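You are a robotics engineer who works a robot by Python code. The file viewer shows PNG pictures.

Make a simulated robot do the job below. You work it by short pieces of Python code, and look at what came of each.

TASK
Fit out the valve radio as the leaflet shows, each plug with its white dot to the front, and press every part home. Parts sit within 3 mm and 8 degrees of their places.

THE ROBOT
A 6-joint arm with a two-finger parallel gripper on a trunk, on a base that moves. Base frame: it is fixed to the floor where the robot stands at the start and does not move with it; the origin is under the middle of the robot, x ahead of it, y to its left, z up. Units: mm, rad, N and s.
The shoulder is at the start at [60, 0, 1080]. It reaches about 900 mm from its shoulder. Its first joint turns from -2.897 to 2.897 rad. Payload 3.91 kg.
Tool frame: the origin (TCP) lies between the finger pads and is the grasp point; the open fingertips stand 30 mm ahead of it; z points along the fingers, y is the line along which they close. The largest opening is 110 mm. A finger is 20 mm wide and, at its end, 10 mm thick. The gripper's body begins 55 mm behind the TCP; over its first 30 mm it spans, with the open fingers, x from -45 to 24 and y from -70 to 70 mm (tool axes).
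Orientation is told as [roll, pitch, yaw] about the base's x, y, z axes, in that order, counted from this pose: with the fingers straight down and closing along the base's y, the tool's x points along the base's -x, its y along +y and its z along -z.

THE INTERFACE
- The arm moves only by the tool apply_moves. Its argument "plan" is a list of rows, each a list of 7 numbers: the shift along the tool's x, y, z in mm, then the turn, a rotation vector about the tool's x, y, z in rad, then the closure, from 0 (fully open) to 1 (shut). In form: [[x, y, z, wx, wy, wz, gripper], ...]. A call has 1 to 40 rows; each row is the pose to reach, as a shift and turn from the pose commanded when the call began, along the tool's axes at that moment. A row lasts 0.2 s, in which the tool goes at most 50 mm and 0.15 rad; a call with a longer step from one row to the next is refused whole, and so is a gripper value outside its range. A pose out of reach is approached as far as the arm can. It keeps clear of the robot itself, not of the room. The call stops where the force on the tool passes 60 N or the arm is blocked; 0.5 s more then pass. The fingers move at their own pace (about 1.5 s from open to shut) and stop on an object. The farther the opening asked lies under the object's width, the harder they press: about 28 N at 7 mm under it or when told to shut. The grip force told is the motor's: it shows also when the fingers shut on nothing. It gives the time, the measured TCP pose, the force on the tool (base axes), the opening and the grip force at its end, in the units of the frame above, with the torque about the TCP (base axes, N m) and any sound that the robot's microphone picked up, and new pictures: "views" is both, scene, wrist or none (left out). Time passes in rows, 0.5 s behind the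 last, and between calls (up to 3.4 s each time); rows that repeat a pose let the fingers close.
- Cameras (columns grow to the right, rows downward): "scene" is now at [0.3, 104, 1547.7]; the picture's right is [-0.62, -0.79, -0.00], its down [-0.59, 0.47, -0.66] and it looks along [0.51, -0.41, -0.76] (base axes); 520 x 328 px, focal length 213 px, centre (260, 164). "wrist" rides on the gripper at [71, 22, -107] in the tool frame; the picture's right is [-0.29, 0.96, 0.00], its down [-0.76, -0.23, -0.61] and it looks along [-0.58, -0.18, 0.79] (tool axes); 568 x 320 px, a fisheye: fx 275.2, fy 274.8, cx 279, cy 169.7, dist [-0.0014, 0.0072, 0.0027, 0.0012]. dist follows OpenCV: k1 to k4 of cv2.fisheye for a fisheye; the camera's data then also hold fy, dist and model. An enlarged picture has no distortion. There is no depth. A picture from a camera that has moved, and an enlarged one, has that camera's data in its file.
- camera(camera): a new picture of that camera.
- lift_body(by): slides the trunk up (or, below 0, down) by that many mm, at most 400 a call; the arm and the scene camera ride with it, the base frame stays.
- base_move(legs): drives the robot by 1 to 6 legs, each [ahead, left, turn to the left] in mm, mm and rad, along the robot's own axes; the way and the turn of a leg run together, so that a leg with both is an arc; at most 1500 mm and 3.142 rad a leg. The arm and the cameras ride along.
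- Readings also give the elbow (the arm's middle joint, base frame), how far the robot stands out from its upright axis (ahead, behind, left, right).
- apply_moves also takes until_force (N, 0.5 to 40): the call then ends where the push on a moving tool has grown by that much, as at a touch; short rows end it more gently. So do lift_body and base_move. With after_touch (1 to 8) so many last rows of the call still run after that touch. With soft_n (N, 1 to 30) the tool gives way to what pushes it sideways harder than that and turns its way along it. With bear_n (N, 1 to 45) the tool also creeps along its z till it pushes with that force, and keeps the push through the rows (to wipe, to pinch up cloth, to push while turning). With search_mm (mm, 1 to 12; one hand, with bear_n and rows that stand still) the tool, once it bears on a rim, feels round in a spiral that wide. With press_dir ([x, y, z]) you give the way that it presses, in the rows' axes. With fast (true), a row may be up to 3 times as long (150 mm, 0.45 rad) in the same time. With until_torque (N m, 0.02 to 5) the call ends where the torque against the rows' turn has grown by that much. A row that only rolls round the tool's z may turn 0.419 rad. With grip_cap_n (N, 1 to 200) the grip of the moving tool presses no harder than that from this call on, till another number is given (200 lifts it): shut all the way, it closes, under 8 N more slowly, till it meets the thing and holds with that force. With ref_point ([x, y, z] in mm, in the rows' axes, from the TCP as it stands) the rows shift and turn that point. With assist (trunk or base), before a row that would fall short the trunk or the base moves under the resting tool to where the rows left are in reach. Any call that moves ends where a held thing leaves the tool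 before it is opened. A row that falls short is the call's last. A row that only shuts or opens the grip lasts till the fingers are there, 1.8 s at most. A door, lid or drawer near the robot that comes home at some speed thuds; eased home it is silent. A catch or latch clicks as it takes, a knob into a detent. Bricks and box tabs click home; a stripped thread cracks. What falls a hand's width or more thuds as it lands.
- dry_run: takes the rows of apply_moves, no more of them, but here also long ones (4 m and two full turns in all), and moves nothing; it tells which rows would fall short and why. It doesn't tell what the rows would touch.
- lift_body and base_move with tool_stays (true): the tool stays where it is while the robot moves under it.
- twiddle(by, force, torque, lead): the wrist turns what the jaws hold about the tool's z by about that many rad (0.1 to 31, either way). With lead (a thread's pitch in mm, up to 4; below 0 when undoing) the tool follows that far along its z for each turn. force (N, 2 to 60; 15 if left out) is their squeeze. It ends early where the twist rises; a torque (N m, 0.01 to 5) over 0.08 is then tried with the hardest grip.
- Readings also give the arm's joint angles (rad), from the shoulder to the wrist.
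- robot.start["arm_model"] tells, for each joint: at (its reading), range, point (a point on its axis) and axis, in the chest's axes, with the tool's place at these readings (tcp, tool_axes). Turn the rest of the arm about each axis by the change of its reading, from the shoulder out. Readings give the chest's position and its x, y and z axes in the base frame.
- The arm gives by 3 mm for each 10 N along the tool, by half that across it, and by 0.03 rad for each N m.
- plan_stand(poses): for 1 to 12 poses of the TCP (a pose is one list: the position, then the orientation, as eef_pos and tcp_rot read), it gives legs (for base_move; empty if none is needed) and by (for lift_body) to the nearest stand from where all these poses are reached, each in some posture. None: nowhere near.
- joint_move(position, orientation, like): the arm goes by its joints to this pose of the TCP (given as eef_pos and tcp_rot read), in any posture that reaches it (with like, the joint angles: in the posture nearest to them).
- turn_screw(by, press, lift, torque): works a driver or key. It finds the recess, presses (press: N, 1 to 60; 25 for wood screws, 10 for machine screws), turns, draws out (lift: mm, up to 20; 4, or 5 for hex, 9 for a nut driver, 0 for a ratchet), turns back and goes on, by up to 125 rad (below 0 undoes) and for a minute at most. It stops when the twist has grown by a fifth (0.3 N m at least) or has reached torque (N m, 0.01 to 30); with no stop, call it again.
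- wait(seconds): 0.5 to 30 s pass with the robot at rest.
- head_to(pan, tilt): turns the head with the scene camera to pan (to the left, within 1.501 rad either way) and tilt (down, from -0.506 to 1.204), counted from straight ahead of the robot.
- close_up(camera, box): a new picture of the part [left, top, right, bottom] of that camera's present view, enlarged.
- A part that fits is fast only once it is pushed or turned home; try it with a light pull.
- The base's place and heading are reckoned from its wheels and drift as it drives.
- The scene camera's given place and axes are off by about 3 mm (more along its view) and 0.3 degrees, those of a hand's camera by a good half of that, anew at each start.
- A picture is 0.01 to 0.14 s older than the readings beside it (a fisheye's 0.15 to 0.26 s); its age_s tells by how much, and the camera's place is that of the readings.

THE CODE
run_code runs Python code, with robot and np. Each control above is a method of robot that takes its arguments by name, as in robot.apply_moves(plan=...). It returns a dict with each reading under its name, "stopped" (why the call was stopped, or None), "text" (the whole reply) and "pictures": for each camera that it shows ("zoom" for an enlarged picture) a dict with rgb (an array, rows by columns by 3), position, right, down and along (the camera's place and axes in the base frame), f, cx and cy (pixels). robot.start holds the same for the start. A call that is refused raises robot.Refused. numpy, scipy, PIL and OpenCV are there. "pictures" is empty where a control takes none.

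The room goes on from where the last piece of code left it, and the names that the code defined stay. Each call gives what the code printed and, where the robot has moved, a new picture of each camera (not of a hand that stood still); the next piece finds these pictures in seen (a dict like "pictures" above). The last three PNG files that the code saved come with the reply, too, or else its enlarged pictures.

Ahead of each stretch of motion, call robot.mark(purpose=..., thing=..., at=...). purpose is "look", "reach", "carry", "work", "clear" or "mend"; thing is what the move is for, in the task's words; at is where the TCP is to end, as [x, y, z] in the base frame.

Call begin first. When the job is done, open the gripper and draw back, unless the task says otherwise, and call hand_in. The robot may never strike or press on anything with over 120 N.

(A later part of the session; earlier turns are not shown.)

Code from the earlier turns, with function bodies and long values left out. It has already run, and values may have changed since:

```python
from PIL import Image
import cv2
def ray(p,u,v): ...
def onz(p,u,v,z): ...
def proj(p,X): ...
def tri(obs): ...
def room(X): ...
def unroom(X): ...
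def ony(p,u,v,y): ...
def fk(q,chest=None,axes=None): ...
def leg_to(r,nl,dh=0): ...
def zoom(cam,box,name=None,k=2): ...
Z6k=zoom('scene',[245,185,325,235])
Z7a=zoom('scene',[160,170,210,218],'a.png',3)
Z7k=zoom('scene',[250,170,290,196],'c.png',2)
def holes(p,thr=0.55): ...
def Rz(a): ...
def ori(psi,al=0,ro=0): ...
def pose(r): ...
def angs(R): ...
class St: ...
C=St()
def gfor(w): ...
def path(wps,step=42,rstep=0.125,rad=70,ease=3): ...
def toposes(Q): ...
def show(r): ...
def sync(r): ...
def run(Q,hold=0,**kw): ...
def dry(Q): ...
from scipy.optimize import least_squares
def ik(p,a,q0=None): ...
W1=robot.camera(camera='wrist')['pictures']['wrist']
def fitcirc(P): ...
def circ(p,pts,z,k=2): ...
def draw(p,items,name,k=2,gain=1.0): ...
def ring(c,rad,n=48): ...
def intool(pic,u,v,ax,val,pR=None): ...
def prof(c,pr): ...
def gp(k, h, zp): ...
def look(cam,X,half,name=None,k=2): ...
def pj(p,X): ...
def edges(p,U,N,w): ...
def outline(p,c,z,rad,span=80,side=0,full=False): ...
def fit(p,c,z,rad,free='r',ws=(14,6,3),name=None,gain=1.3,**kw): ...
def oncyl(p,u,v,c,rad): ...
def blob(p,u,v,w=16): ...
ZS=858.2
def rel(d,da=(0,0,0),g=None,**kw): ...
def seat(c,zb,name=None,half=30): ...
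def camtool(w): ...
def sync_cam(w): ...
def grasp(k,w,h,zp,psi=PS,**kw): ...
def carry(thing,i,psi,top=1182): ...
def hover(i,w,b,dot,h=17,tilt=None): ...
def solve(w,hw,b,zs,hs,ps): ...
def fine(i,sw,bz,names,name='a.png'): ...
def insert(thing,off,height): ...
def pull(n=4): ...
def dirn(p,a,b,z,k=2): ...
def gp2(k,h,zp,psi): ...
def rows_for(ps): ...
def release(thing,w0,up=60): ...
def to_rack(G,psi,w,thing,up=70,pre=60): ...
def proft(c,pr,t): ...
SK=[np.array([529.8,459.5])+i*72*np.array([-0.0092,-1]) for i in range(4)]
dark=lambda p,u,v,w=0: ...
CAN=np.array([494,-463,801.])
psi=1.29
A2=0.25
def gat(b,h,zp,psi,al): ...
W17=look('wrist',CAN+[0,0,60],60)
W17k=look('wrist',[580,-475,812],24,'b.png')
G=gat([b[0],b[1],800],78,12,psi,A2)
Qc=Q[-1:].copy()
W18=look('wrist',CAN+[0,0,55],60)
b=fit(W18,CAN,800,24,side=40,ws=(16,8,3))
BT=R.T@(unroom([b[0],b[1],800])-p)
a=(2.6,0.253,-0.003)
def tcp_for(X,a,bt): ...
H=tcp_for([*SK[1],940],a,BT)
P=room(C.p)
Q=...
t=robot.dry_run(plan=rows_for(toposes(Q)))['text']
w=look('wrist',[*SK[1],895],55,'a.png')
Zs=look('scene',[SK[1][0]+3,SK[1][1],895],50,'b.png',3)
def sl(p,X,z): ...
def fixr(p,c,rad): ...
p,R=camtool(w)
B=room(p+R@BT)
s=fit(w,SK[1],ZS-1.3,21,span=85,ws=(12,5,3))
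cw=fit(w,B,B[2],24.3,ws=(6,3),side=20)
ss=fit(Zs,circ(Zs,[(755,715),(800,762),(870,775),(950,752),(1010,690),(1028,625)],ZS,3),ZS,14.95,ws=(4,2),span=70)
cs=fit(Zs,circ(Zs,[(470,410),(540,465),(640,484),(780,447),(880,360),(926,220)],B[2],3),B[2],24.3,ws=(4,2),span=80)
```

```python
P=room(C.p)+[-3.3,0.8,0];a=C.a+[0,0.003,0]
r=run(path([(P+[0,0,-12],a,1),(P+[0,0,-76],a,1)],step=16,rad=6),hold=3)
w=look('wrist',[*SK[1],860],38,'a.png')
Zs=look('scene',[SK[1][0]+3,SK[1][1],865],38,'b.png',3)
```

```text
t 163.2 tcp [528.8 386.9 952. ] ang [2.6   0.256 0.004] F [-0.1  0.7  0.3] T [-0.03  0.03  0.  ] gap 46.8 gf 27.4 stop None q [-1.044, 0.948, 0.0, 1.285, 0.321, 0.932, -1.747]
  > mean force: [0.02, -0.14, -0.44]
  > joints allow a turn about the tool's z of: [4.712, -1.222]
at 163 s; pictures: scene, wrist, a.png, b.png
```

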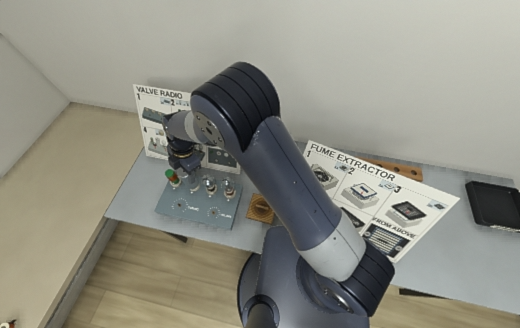

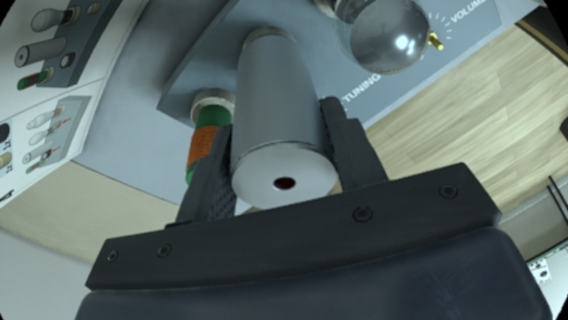

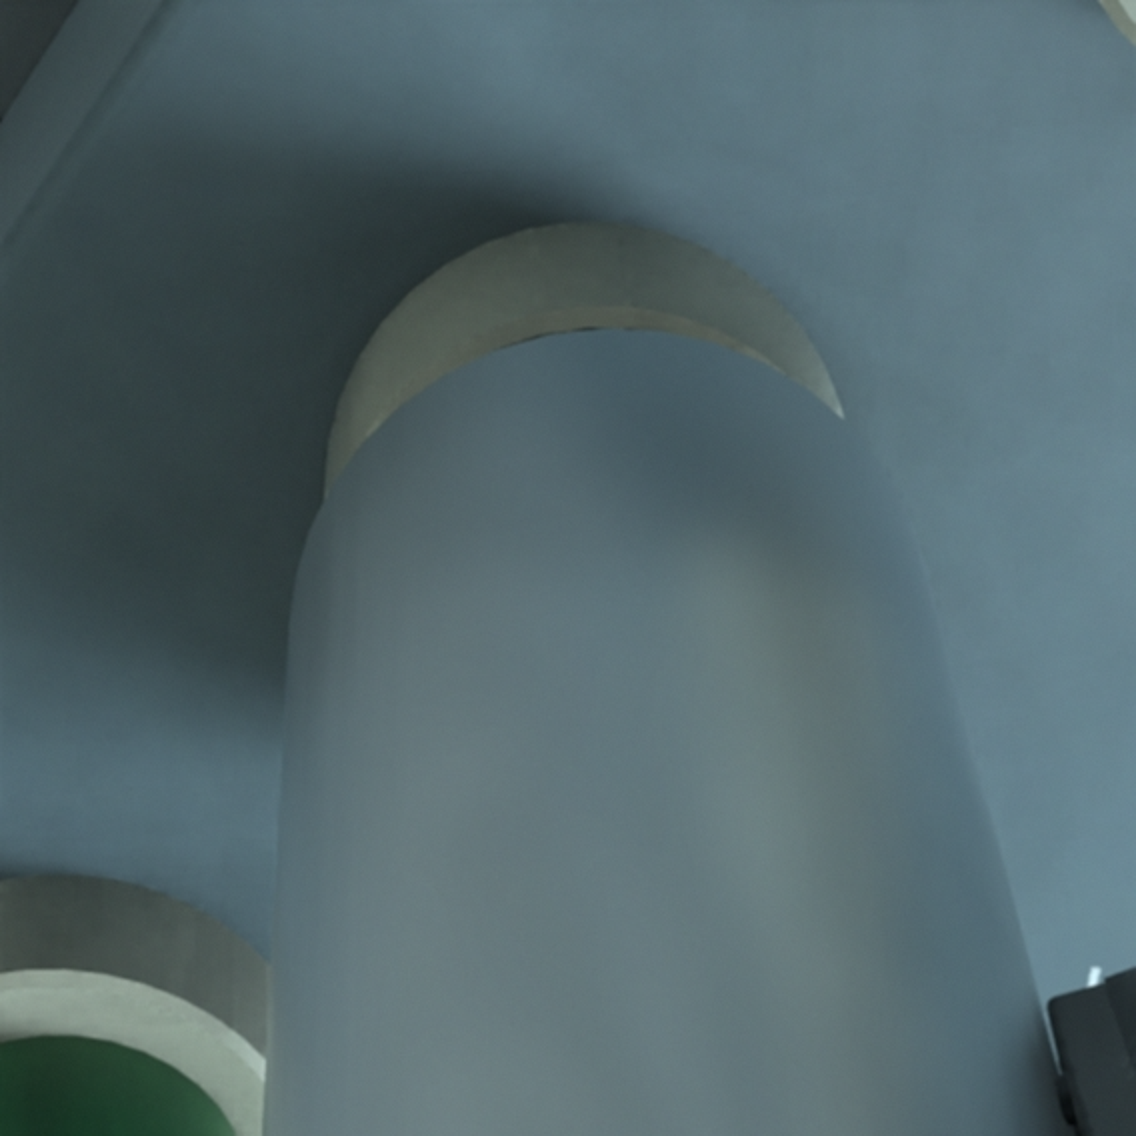

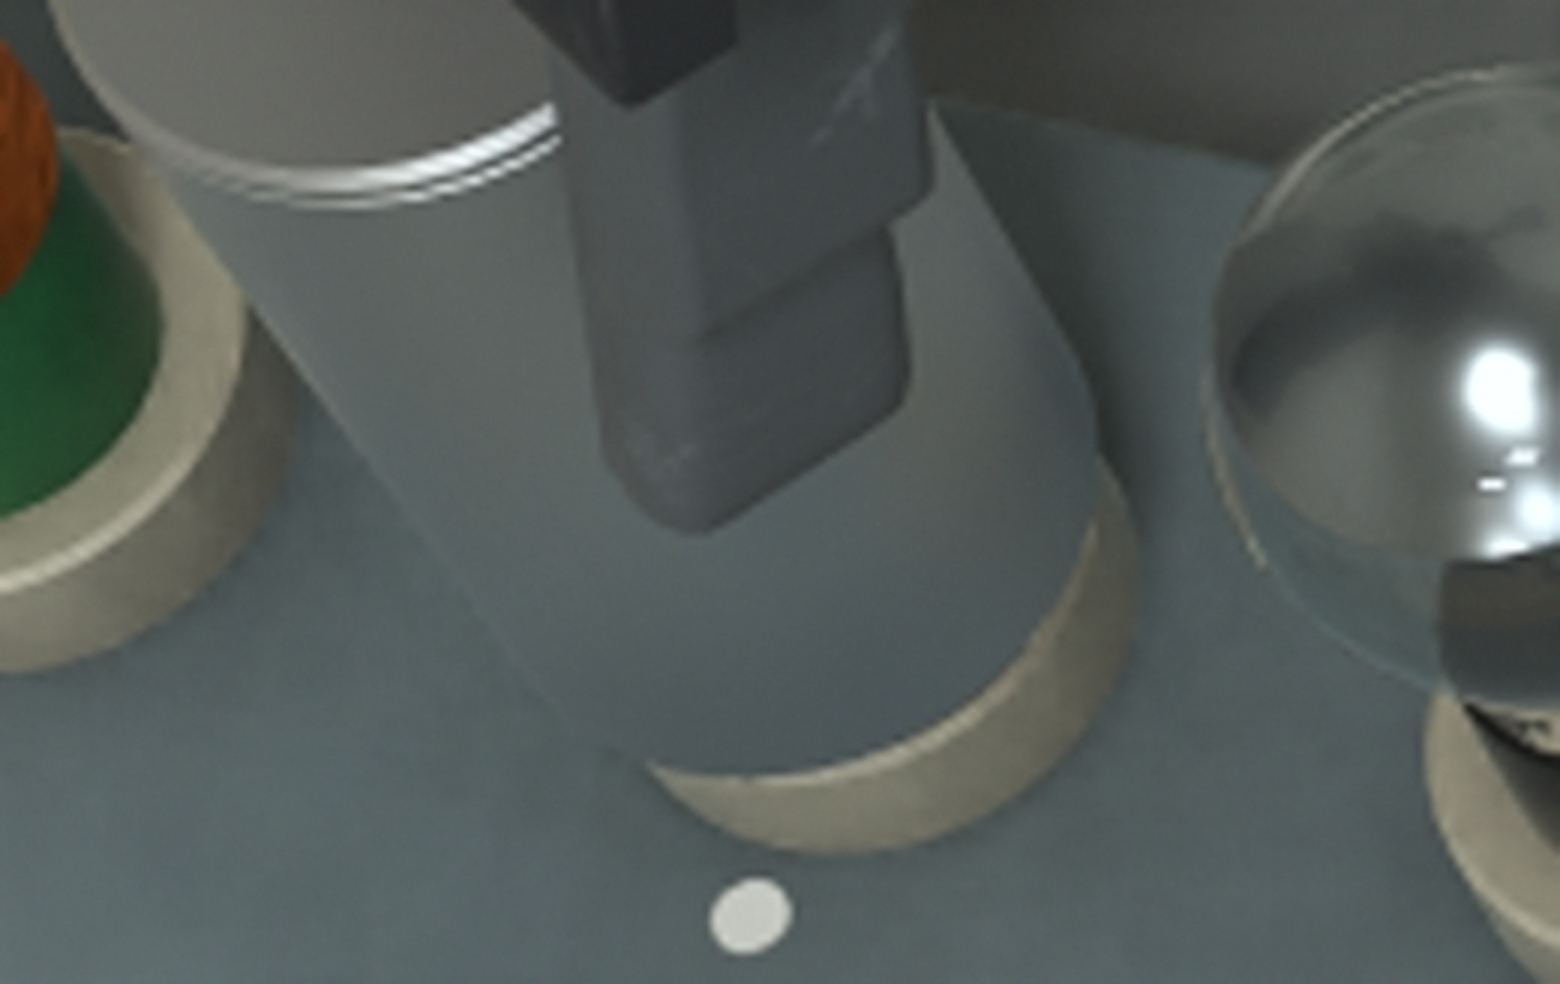

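```python
def circr(p,pts,z,rad,k=2):
    P=np.array([room(onz(p,u/k,v/k,z))[:2] for u,v in pts]);c=fitcirc(P)
    return least_squares(lambda x:np.linalg.norm(P-x,axis=1)-rad,c[:2]).x,round(c[2],2)
ZC=844.2
sw=circr(w,[(329,440),(350,378),(400,304),(480,245),(590,222),(700,246),(780,302),(825,365)],ZC,20.95)
ss=circr(Zs,[(670,790),(740,838),(840,856),(950,830),(1050,755),(1120,655),(1140,570)],ZC,20.95,3)
print(sw,ss)
for z in (863,864,865,866):
    cw=circr(w,[(289,625),(300,560),(326,497),(400,405),(500,349),(615,329),(730,347),(845,419),(920,560)],z,24.1)
    cs=circr(Zs,[(655,764),(750,776),(850,762),(950,714),(1030,640),(1085,550),(1099,450)],z,24.1,3)
    print(z,cw[0]-sw[0],cw[1],cs[0]-ss[0],cs[1])
```

```text
(array([529.049, 385.821]), np.float64(20.81)) (array([532.134, 386.27 ]), np.float64(21.02))
863 [-1.992  1.503] 23.99 [1.243 1.828] 23.76
864 [-1.705  1.228] 23.85 [0.891 1.429] 23.73
865 [-1.418  0.953] 23.71 [0.539 1.031] 23.7
866 [-1.131  0.679] 23.57 [0.186 0.632] 23.66
at 163 s; pictures: none, as the robot has not moved
```

```python
z0=C.r['eef_pos'][2]
robot.mark(purpose='work',thing='screening can',at=(np.array(C.r['eef_pos'])-[0,0,22]).tolist())
P=room(C.p)+[0.5,-0.15,0]
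r=run(path([(P+[0,0,-2],C.a,1),(P+[0,0,-25],C.a,1)],step=2.0,rad=0.5,ease=2),until_force=6)
print('went',z0-r['eef_pos'][2])
w=look('wrist',[*SK[1],855],38,'a.png')
```

```text
t 166.7 tcp [530.6 386.5 930.4] ang [2.602 0.254 0.001] F [-3.  -0.2 -0.6] T [ 0.07 -0.05  0.01] gap 46.8 gf 28.1 stop stopped in row 14: the force on the tool changed by as much as was asked; the commanded pose now lies on the row's line, as far along as the tool got q [-1.042, 0.99, 0.0, 1.285, 0.332, 0.89, -1.766]
  > joints allow a turn about the tool's z of: [4.712, -1.222]
  > heard: snap
  > stopped in row 14: the force on the tool changed by as much as was asked; the commanded pose now lies on the row's line, as far along as the tool got
went 21.600000000000023
at 167 s; pictures: scene, wrist, a.png
```

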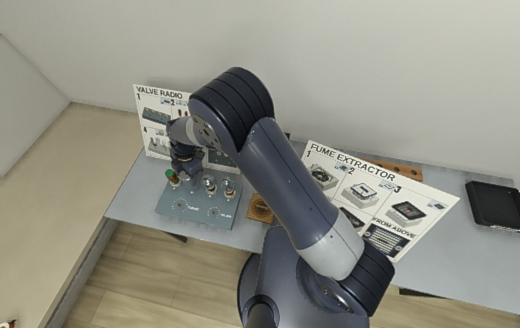

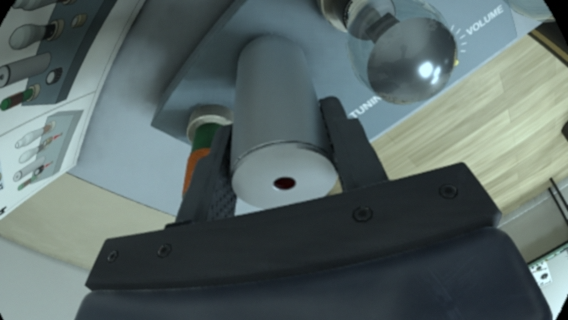

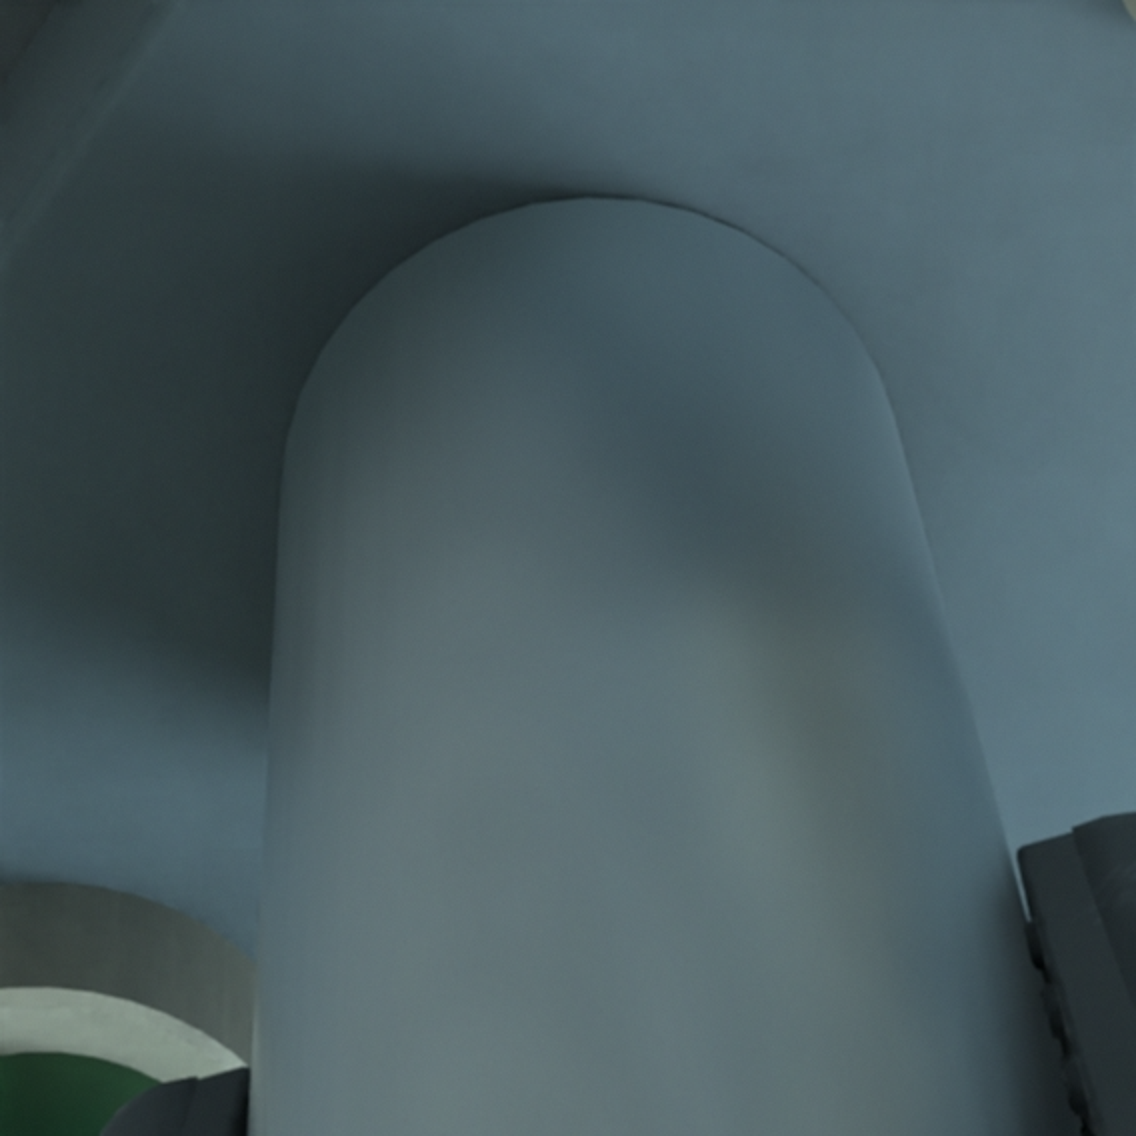

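```python
r=run(rel([0,0,-8],step=1.6,ease=1),until_force=13)
wa=look('wrist',[*SK[1],855],60)
Za=zoom('scene',[180,168,206,196])
r=run(rel([0,0,0.9+0.3*max(0,r['ft_force'][2])],step=1,ease=1),hold=2)
Zb=zoom('scene',[180,168,206,196],'b.png',3)
print(cv2.phaseCorrelate(Za['rgb'][...,1].astype(np.float32),Zb['rgb'][...,1].astype(np.float32)))
Image.fromarray(np.hstack([Za['rgb'],Zb['rgb']])).resize((2080,656),Image.BICUBIC).save('b.png')
```

```text
t 168.3 tcp [530.6 386.5 930.4] ang [2.602 0.254 0.001] F [-2.9 -0.2 -0.6] T [ 0.08 -0.08 -0.01] gap 46.8 gf 28.3 stop stopped in row 5: the force on the tool changed by as much as was asked; the commanded pose now lies on the row's line, as far along as the tool got q [-1.042, 0.99, 0.0, 1.285, 0.332, 0.89, -1.766]
  > joints allow a turn about the tool's z of: [4.712, -1.222]
  > stopped in row 5: the force on the tool changed by as much as was asked; the commanded pose now lies on the row's line, as far along as the tool got
t 169.0 tcp [530.6 386.5 930.4] ang [2.602 0.254 0.001] F [-1.9  0.2 -0.2] T [ 0.05 -0.05  0.02] gap 46.8 gf 27.4 stop None q [-1.042, 0.99, 0.0, 1.285, 0.332, 0.89, -1.766]
  > mean force: [-2.13, 0.83, -0.89]
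  > joints allow a turn about the tool's z of: [4.712, -1.222]
((0.22626363758945445, 0.20096526202272003), 0.9916495714854802)
at 169 s; pictures: scene, wrist
```

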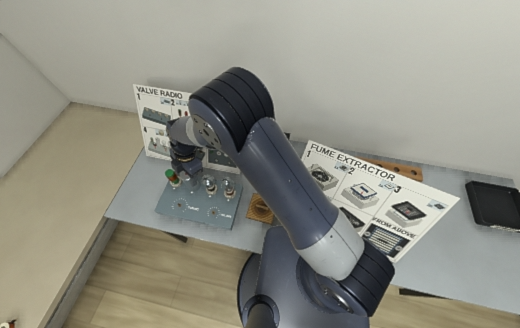

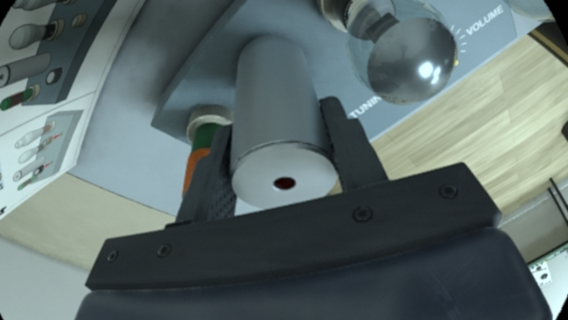

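```python
r=run(rel([0,0,0.9],step=1,ease=1),hold=2)
wb=look('wrist',[*SK[1],855],60)
print(cv2.phaseCorrelate(wa['rgb'][330:560,0:170,1].astype(np.float32),wb['rgb'][330:560,0:170,1].astype(np.float32)))
Image.fromarray(np.hstack([wa['rgb'],wb['rgb']])).save('c.png')
for z in (858,860,862,864): print(z,room(onz(Z7a,638/3,693/3,z)),room(onz(Z7a,1339/3,845/3,z)))
print('dials',circ(Z7a,[(526,793),(562,649),(703,584),(812,657),(780,801),(740,839)],ZC,3),circ(Z7a,[(1244,938),(1270,817),(1378,765),(1467,824),(1452,942),(1422,974)],ZC,3))
print('sock2',np.mean([room(onz(Z7a,*h,ZS)) for h in holes(Z7a)[1]],0))
```

```text
t 169.7 tcp [530.6 386.5 930.4] ang [2.602 0.254 0.001] F [-1.9  1.1 -4.5] T [ 0.04 -0.09  0.01] gap 46.8 gf 28.1 stop None q [-1.042, 0.99, 0.0, 1.285, 0.332, 0.89, -1.766]
  > mean force: [-1.87, 0.75, -3.19]
  > joints allow a turn about the tool's z of: [4.712, -1.222]
((-0.02895335354257611, 0.12465771406999693), 0.9510261004942435)
858 [448.313 412.386 858.   ] [447.394 282.551 858.   ]
860 [447.791 411.458 860.   ] [446.875 281.973 860.   ]
862 [447.269 410.53  862.   ] [446.356 281.396 862.   ]
864 [446.748 409.601 864.   ] [445.837 280.819 864.   ]
dials [447.597 410.836  26.46    0.115] [445.353 281.286  20.935   0.286]
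sock2 [532.477 386.546 858.2  ]
at 170 s; pictures: scene, wrist, c.png
```

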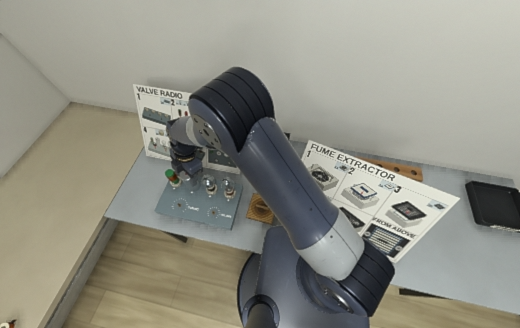

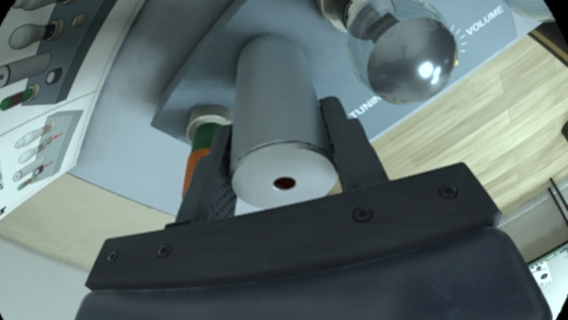

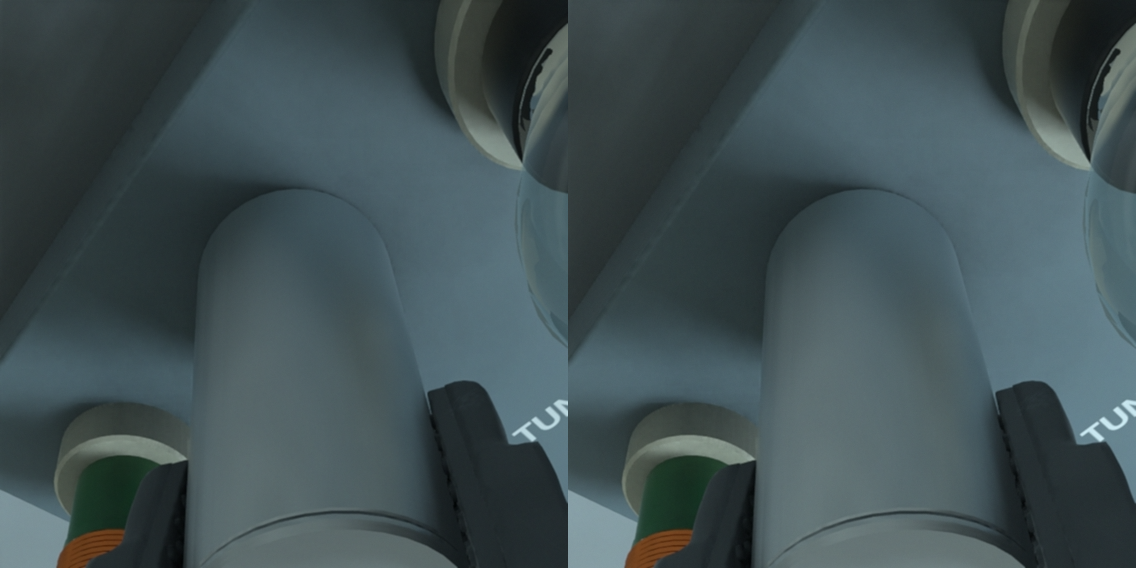

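```python
print('rail corner',intool(W1,1390/3,487/3,2,-55,camtool(W1)),intool(W1,318/3,717/3,2,-55,camtool(W1)))
release('screening can',57)
KB=np.array([613.5,102.5,801.5]);psi=-0.42;A3=0.22
G=gat(KB,5.5,30,psi,A3)
robot.mark(purpose='reach',thing='black tuning knob',at=unroom(G).tolist())
P=room(C.p)
Q=path([(P+[0,0,115],C.a,C.g),([G[0],G[1]+20,1045],(psi,A3),gfor(56)),(G+[0,0,55],(psi,A3),gfor(56))],step=40,rstep=.138,rad=[35,60])
t=robot.dry_run(plan=rows_for(toposes(Q)))['text'];print(len(Q),t);assert 'every row' in t
r=run(Q,hold=2)
W19=look('wrist',KB+[0,0,10],35,'a.png')
Zs=look('scene',[570,140,900],140,'b.png',3)
```

```text
rail corner [ 20.609  58.106 -55.   ] [ 20.797 -61.671 -55.   ]
t 170.5 tcp [531.2 387.2 929.8] ang [2.602 0.254 0.001] F [0.1 0.3 0.1] T [-0.01  0.05  0.02] gap 56.6 gf 0.0 stop None q [-1.042, 0.99, 0.0, 1.283, 0.33, 0.892, -1.766]
  > joints allow a turn about the tool's z of: [4.712, -1.222]
29 every row is in reach
t 176.7 tcp [604.9 103.4 889.1] ang [-0.427  0.218  0.001] F [ 0.2  0.3 -1. ] T [-0.01  0.03  0.  ] gap 56.6 gf 0.1 stop None q [-0.705, 0.819, 0.0, 1.97, -0.665, 0.323, 1.765]
  > mean force: [-0.09, -0.13, -0.15]
  > joints allow a turn about the tool's z of: [1.222, -4.712]
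at 177 s; pictures: scene, wrist, a.png, b.png
```

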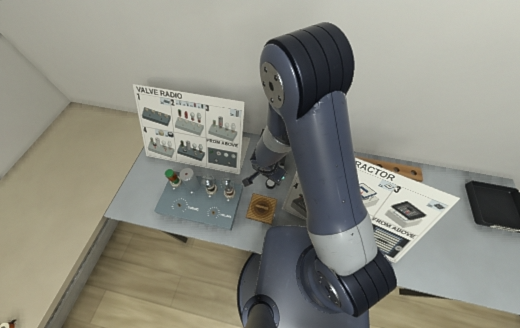

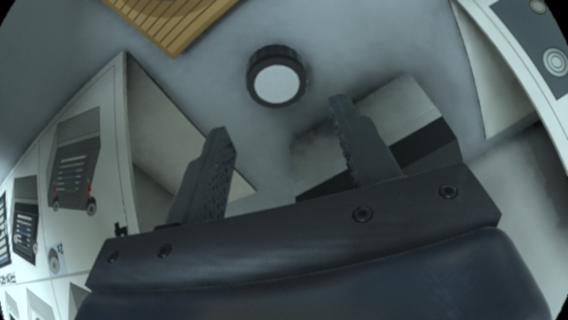

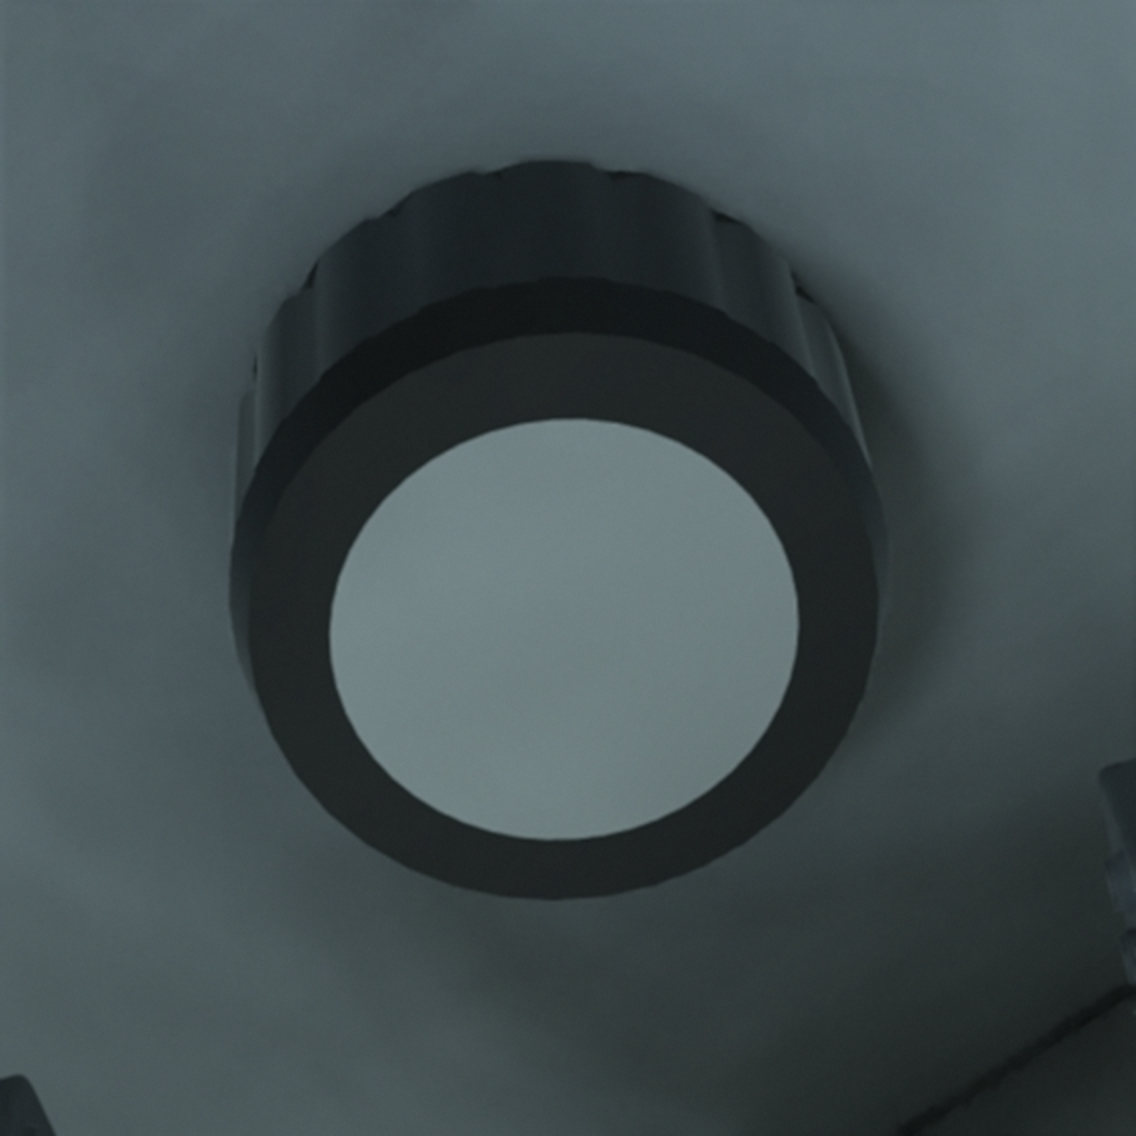

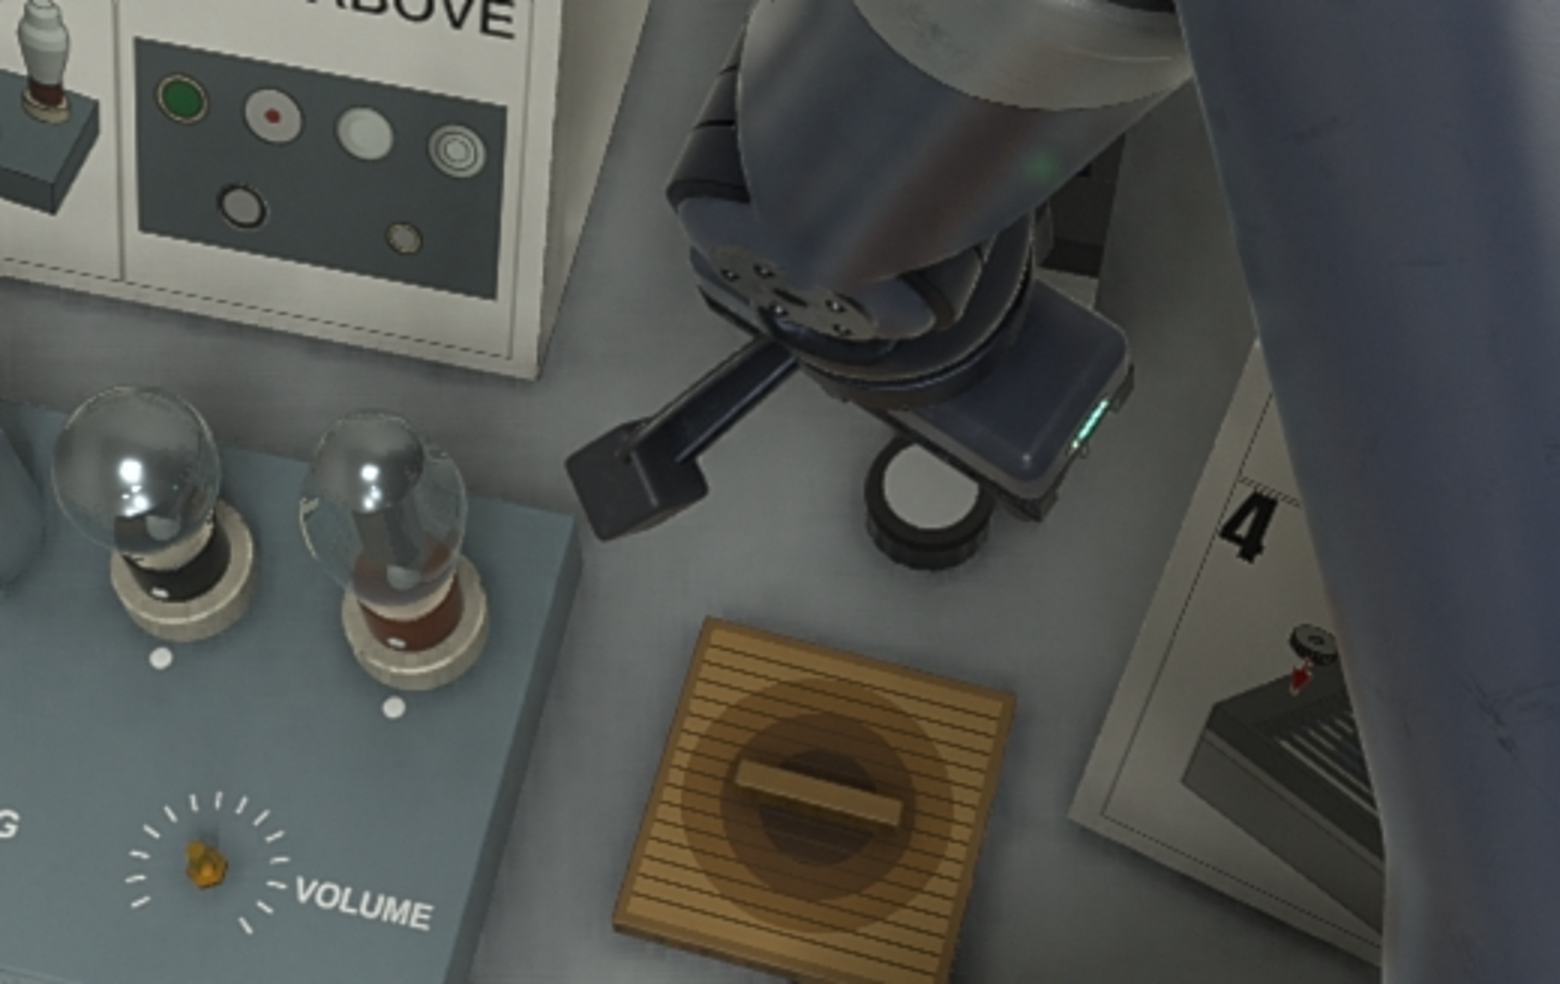

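```python
for z in (818,821,824): print(z,circ(W19,[(330,635),(400,478),(570,418),(735,475),(799,622),(725,778),(555,840),(395,782)],z))
print('foot',circ(W19,[(242,400),(280,308),(350,232),(445,181),(555,160),(665,181),(760,238),(825,318)],801))
c=circ(W19,[(330,635),(400,478),(570,418),(735,475),(799,622),(725,778),(555,840),(395,782)],821)
k=fit(W19,c,821,14.9,free='z',full=True,ws=(4,2));print(k)
assert abs(k[2]-821)<3
sync_cam(W19)
G=gat([k[0],k[1],max(k[2]-20,801)],5.5,28,psi,A3)+[0,0,2]
Q=path([(G+[0,0,35],(psi,A3),C.g),(G,(psi,A3),C.g)],step=11,rad=6);dry(Q)
Qc=Q[-1:].copy();Qc[0,6]=1
r=run(np.vstack([Q,Q[-1:],Qc]))
W20=look('wrist',KB+[0,0,10],35)
k=fit(W20,k,821,14.9,free='z',full=True,ws=(25,10,4,2),name='a.png');p,R=camtool(W20);KT=R.T@(unroom(k[:3])-p);print(k,KT,angs(R))
```

```text
818 [611.759 103.081  15.361   0.09 ]
821 [610.24  104.172  15.075   0.089]
824 [608.72  105.264  14.789   0.087]
foot [610.168 104.249  21.252   0.046]
[609.964 104.369 821.696   0.013  60.   ]
7 every row is in reach
t 179.2 tcp [603.5 105.6 839.4] ang [-0.417  0.217 -0.001] F [-0.6 -0.3  1.2] T [0.   0.   0.01] gap 40.3 gf 28.4 stop None q [-0.716, 0.979, 0.0, 1.932, -0.965, 0.243, 2.079]
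  > mean force: [-0.08, 0.25, 0.62]
  > joints allow a turn about the tool's z of: [0.873, -5.061]
[609.644 104.433 823.242   0.021  60.   ] [-2.923 -0.31  17.317] [-0.416  0.22  -0.004]
at 179 s; pictures: scene, wrist, a.png
```

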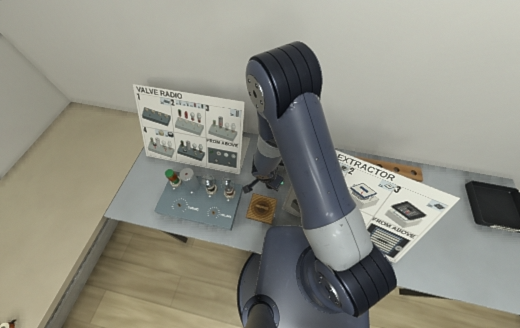

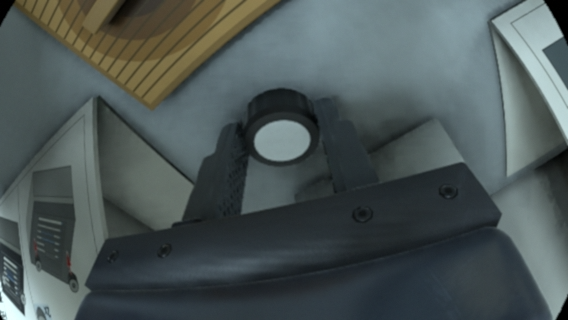

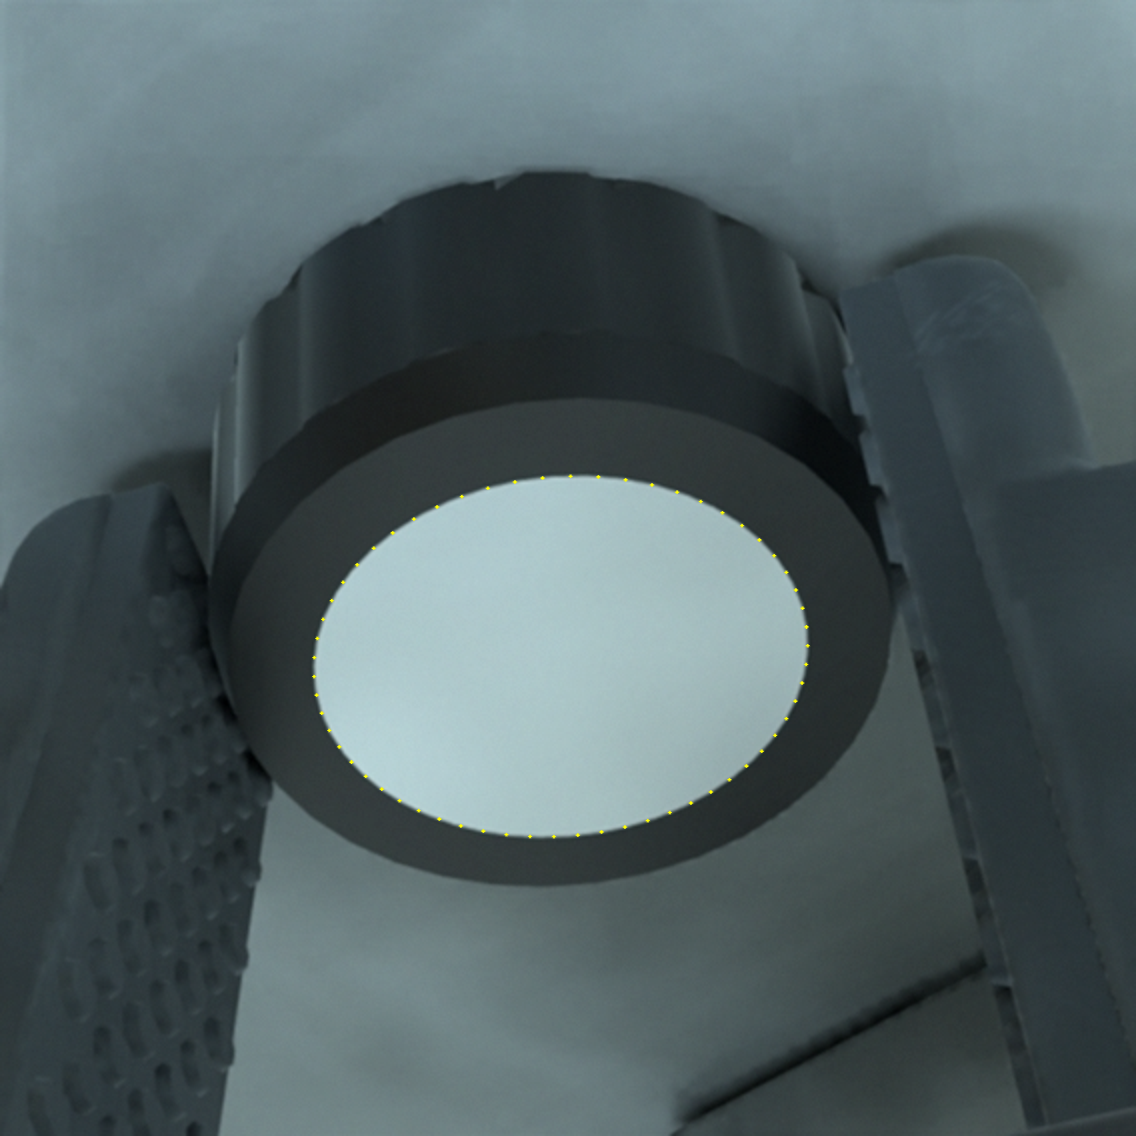

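```python
SH=[np.array([443.7,411.0]),np.array([442.5,281.8])]
sync_cam(W20);P=room(C.p);a=(0.0,C.a[1],C.a[2])
H=tcp_for([*SH[0],915],a,KT)
robot.mark(purpose='carry',thing='black tuning knob',at=unroom(tcp_for([*SH[0],868],a,KT)).tolist())
Q=path([(P+[0,3,125],C.a,1),([462,165,968],(-0.2,*a[1:]),1),([H[0]-3,300,968],a,1),([H[0],H[1],965],a,1),(H,a,1)],step=34,rad=[50,60,60,25],ease=4)
t=robot.dry_run(plan=rows_for(toposes(Q)))['text'];print(len(Q),t);assert 'every row' in t
r=run(Q,hold=3)
w=look('wrist',[*SH[0],880],45,'a.png')
Zs=look('scene',[SH[0][0]+3,SH[0][1],875],50,'b.png',3)
```

```text
19 every row is in reach
t 183.7 tcp [435.7 410.  931.4] ang [-0.009  0.22   0.004] F [ 0.2  0.7 -0.1] T [-0.01  0.02  0.01] gap 40.3 gf 27.9 stop None q [-1.407, 0.96, 0.0, 1.342, -0.297, 0.824, 1.623]
  > mean force: [-0.14, 0.06, -0.15]
  > joints allow a turn about the tool's z of: [1.396, -4.538]
at 184 s; pictures: scene, wrist, a.png, b.png
```

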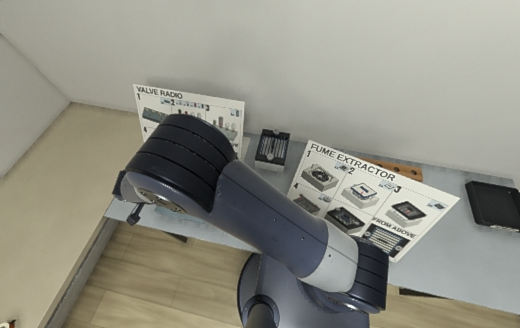

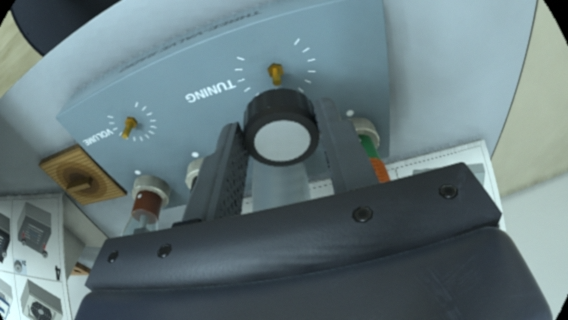

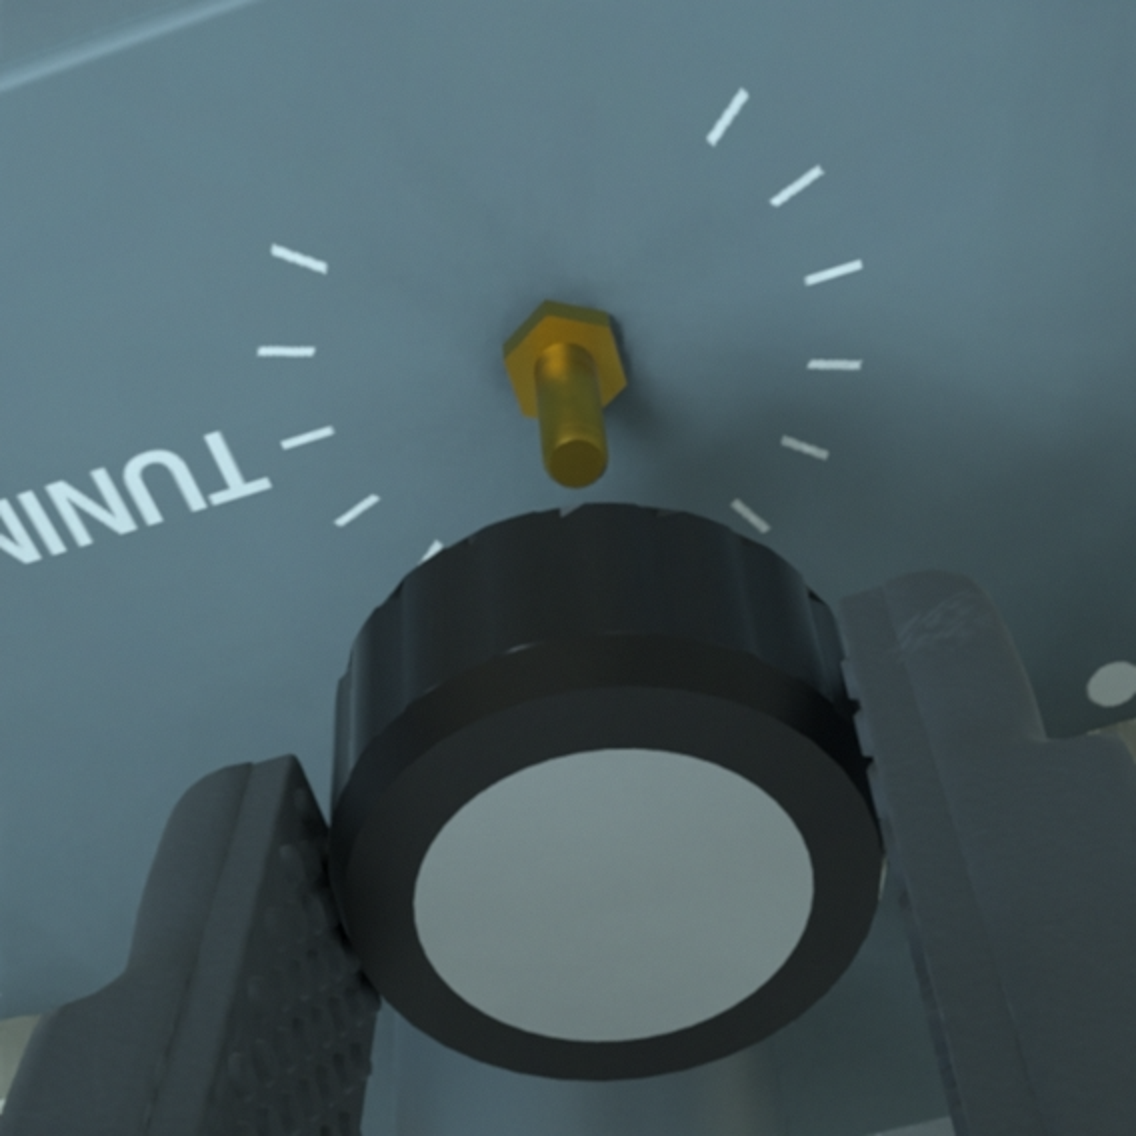

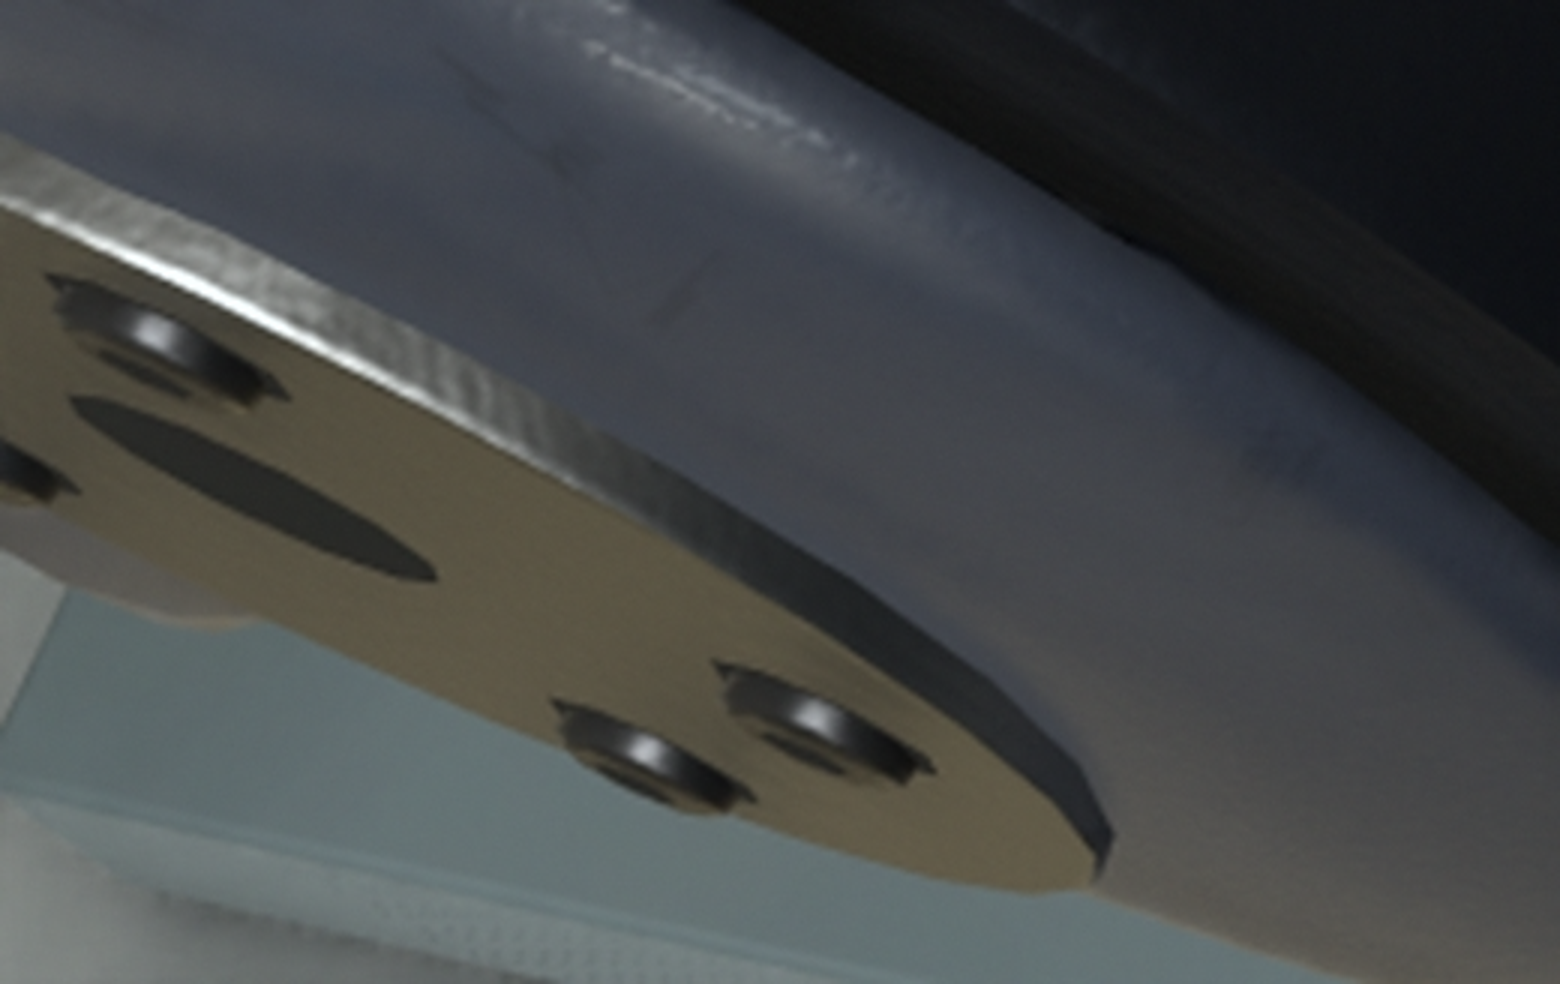

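```python
print('disc',fit(Z7k,[617.7,101.4],822,14.9,full=True,ws=(4,2)),fit(Z6k,[618,99],822,14.9,full=True,ws=(6,3,2)))
k=fit(w,circ(w,[(413,903),(615,748),(814,882),(605,1042)],915),915,14.85,free='z',full=True,ws=(4,2));p,R=camtool(w);print(k,R.T@(unroom(k[:3])-p))
tk=[(728,117),(797,186),(834,273),(835,365),(805,448),(751,516),(357,511),(308,438),(286,351),(299,259)]
for z in (843,844.2,845.4): print(z,circ(w,tk,z),room(onz(w,577/2,463/2,z+18)),room(onz(w,565/2,372/2,z+3)))
tk7=[(526,793),(521,745),(533,695),(562,649),(603,614),(653,591),(703,584),(750,594),(788,620),(812,657),(820,706),(809,756),(780,801),(740,839)]
print('scene dial',circ(Z7a,tk7,ZC,3))
ww=zoom('wrist',[100,20,370,190],'a.png')
```

```text
disc [617.178 101.318  14.787   0.005  60.   ] [617.865  99.847  14.784   0.     60.   ]
[443.87  412.048 916.073   0.235  60.   ] [-2.709 -0.239 16.89 ]
843 [440.749 413.664  26.734   0.038] [441.152 413.641 861.   ] [440.523 413.625 846.   ]
844.2 [440.1   413.793  26.554   0.038] [440.427 413.785 862.2  ] [439.864 413.756 847.2  ]
845.4 [439.451 413.922  26.374   0.038] [439.702 413.928 863.4  ] [439.206 413.888 848.4  ]
scene dial [447.619 410.764  26.425   0.096]
at 184 s; pictures: a.png
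```

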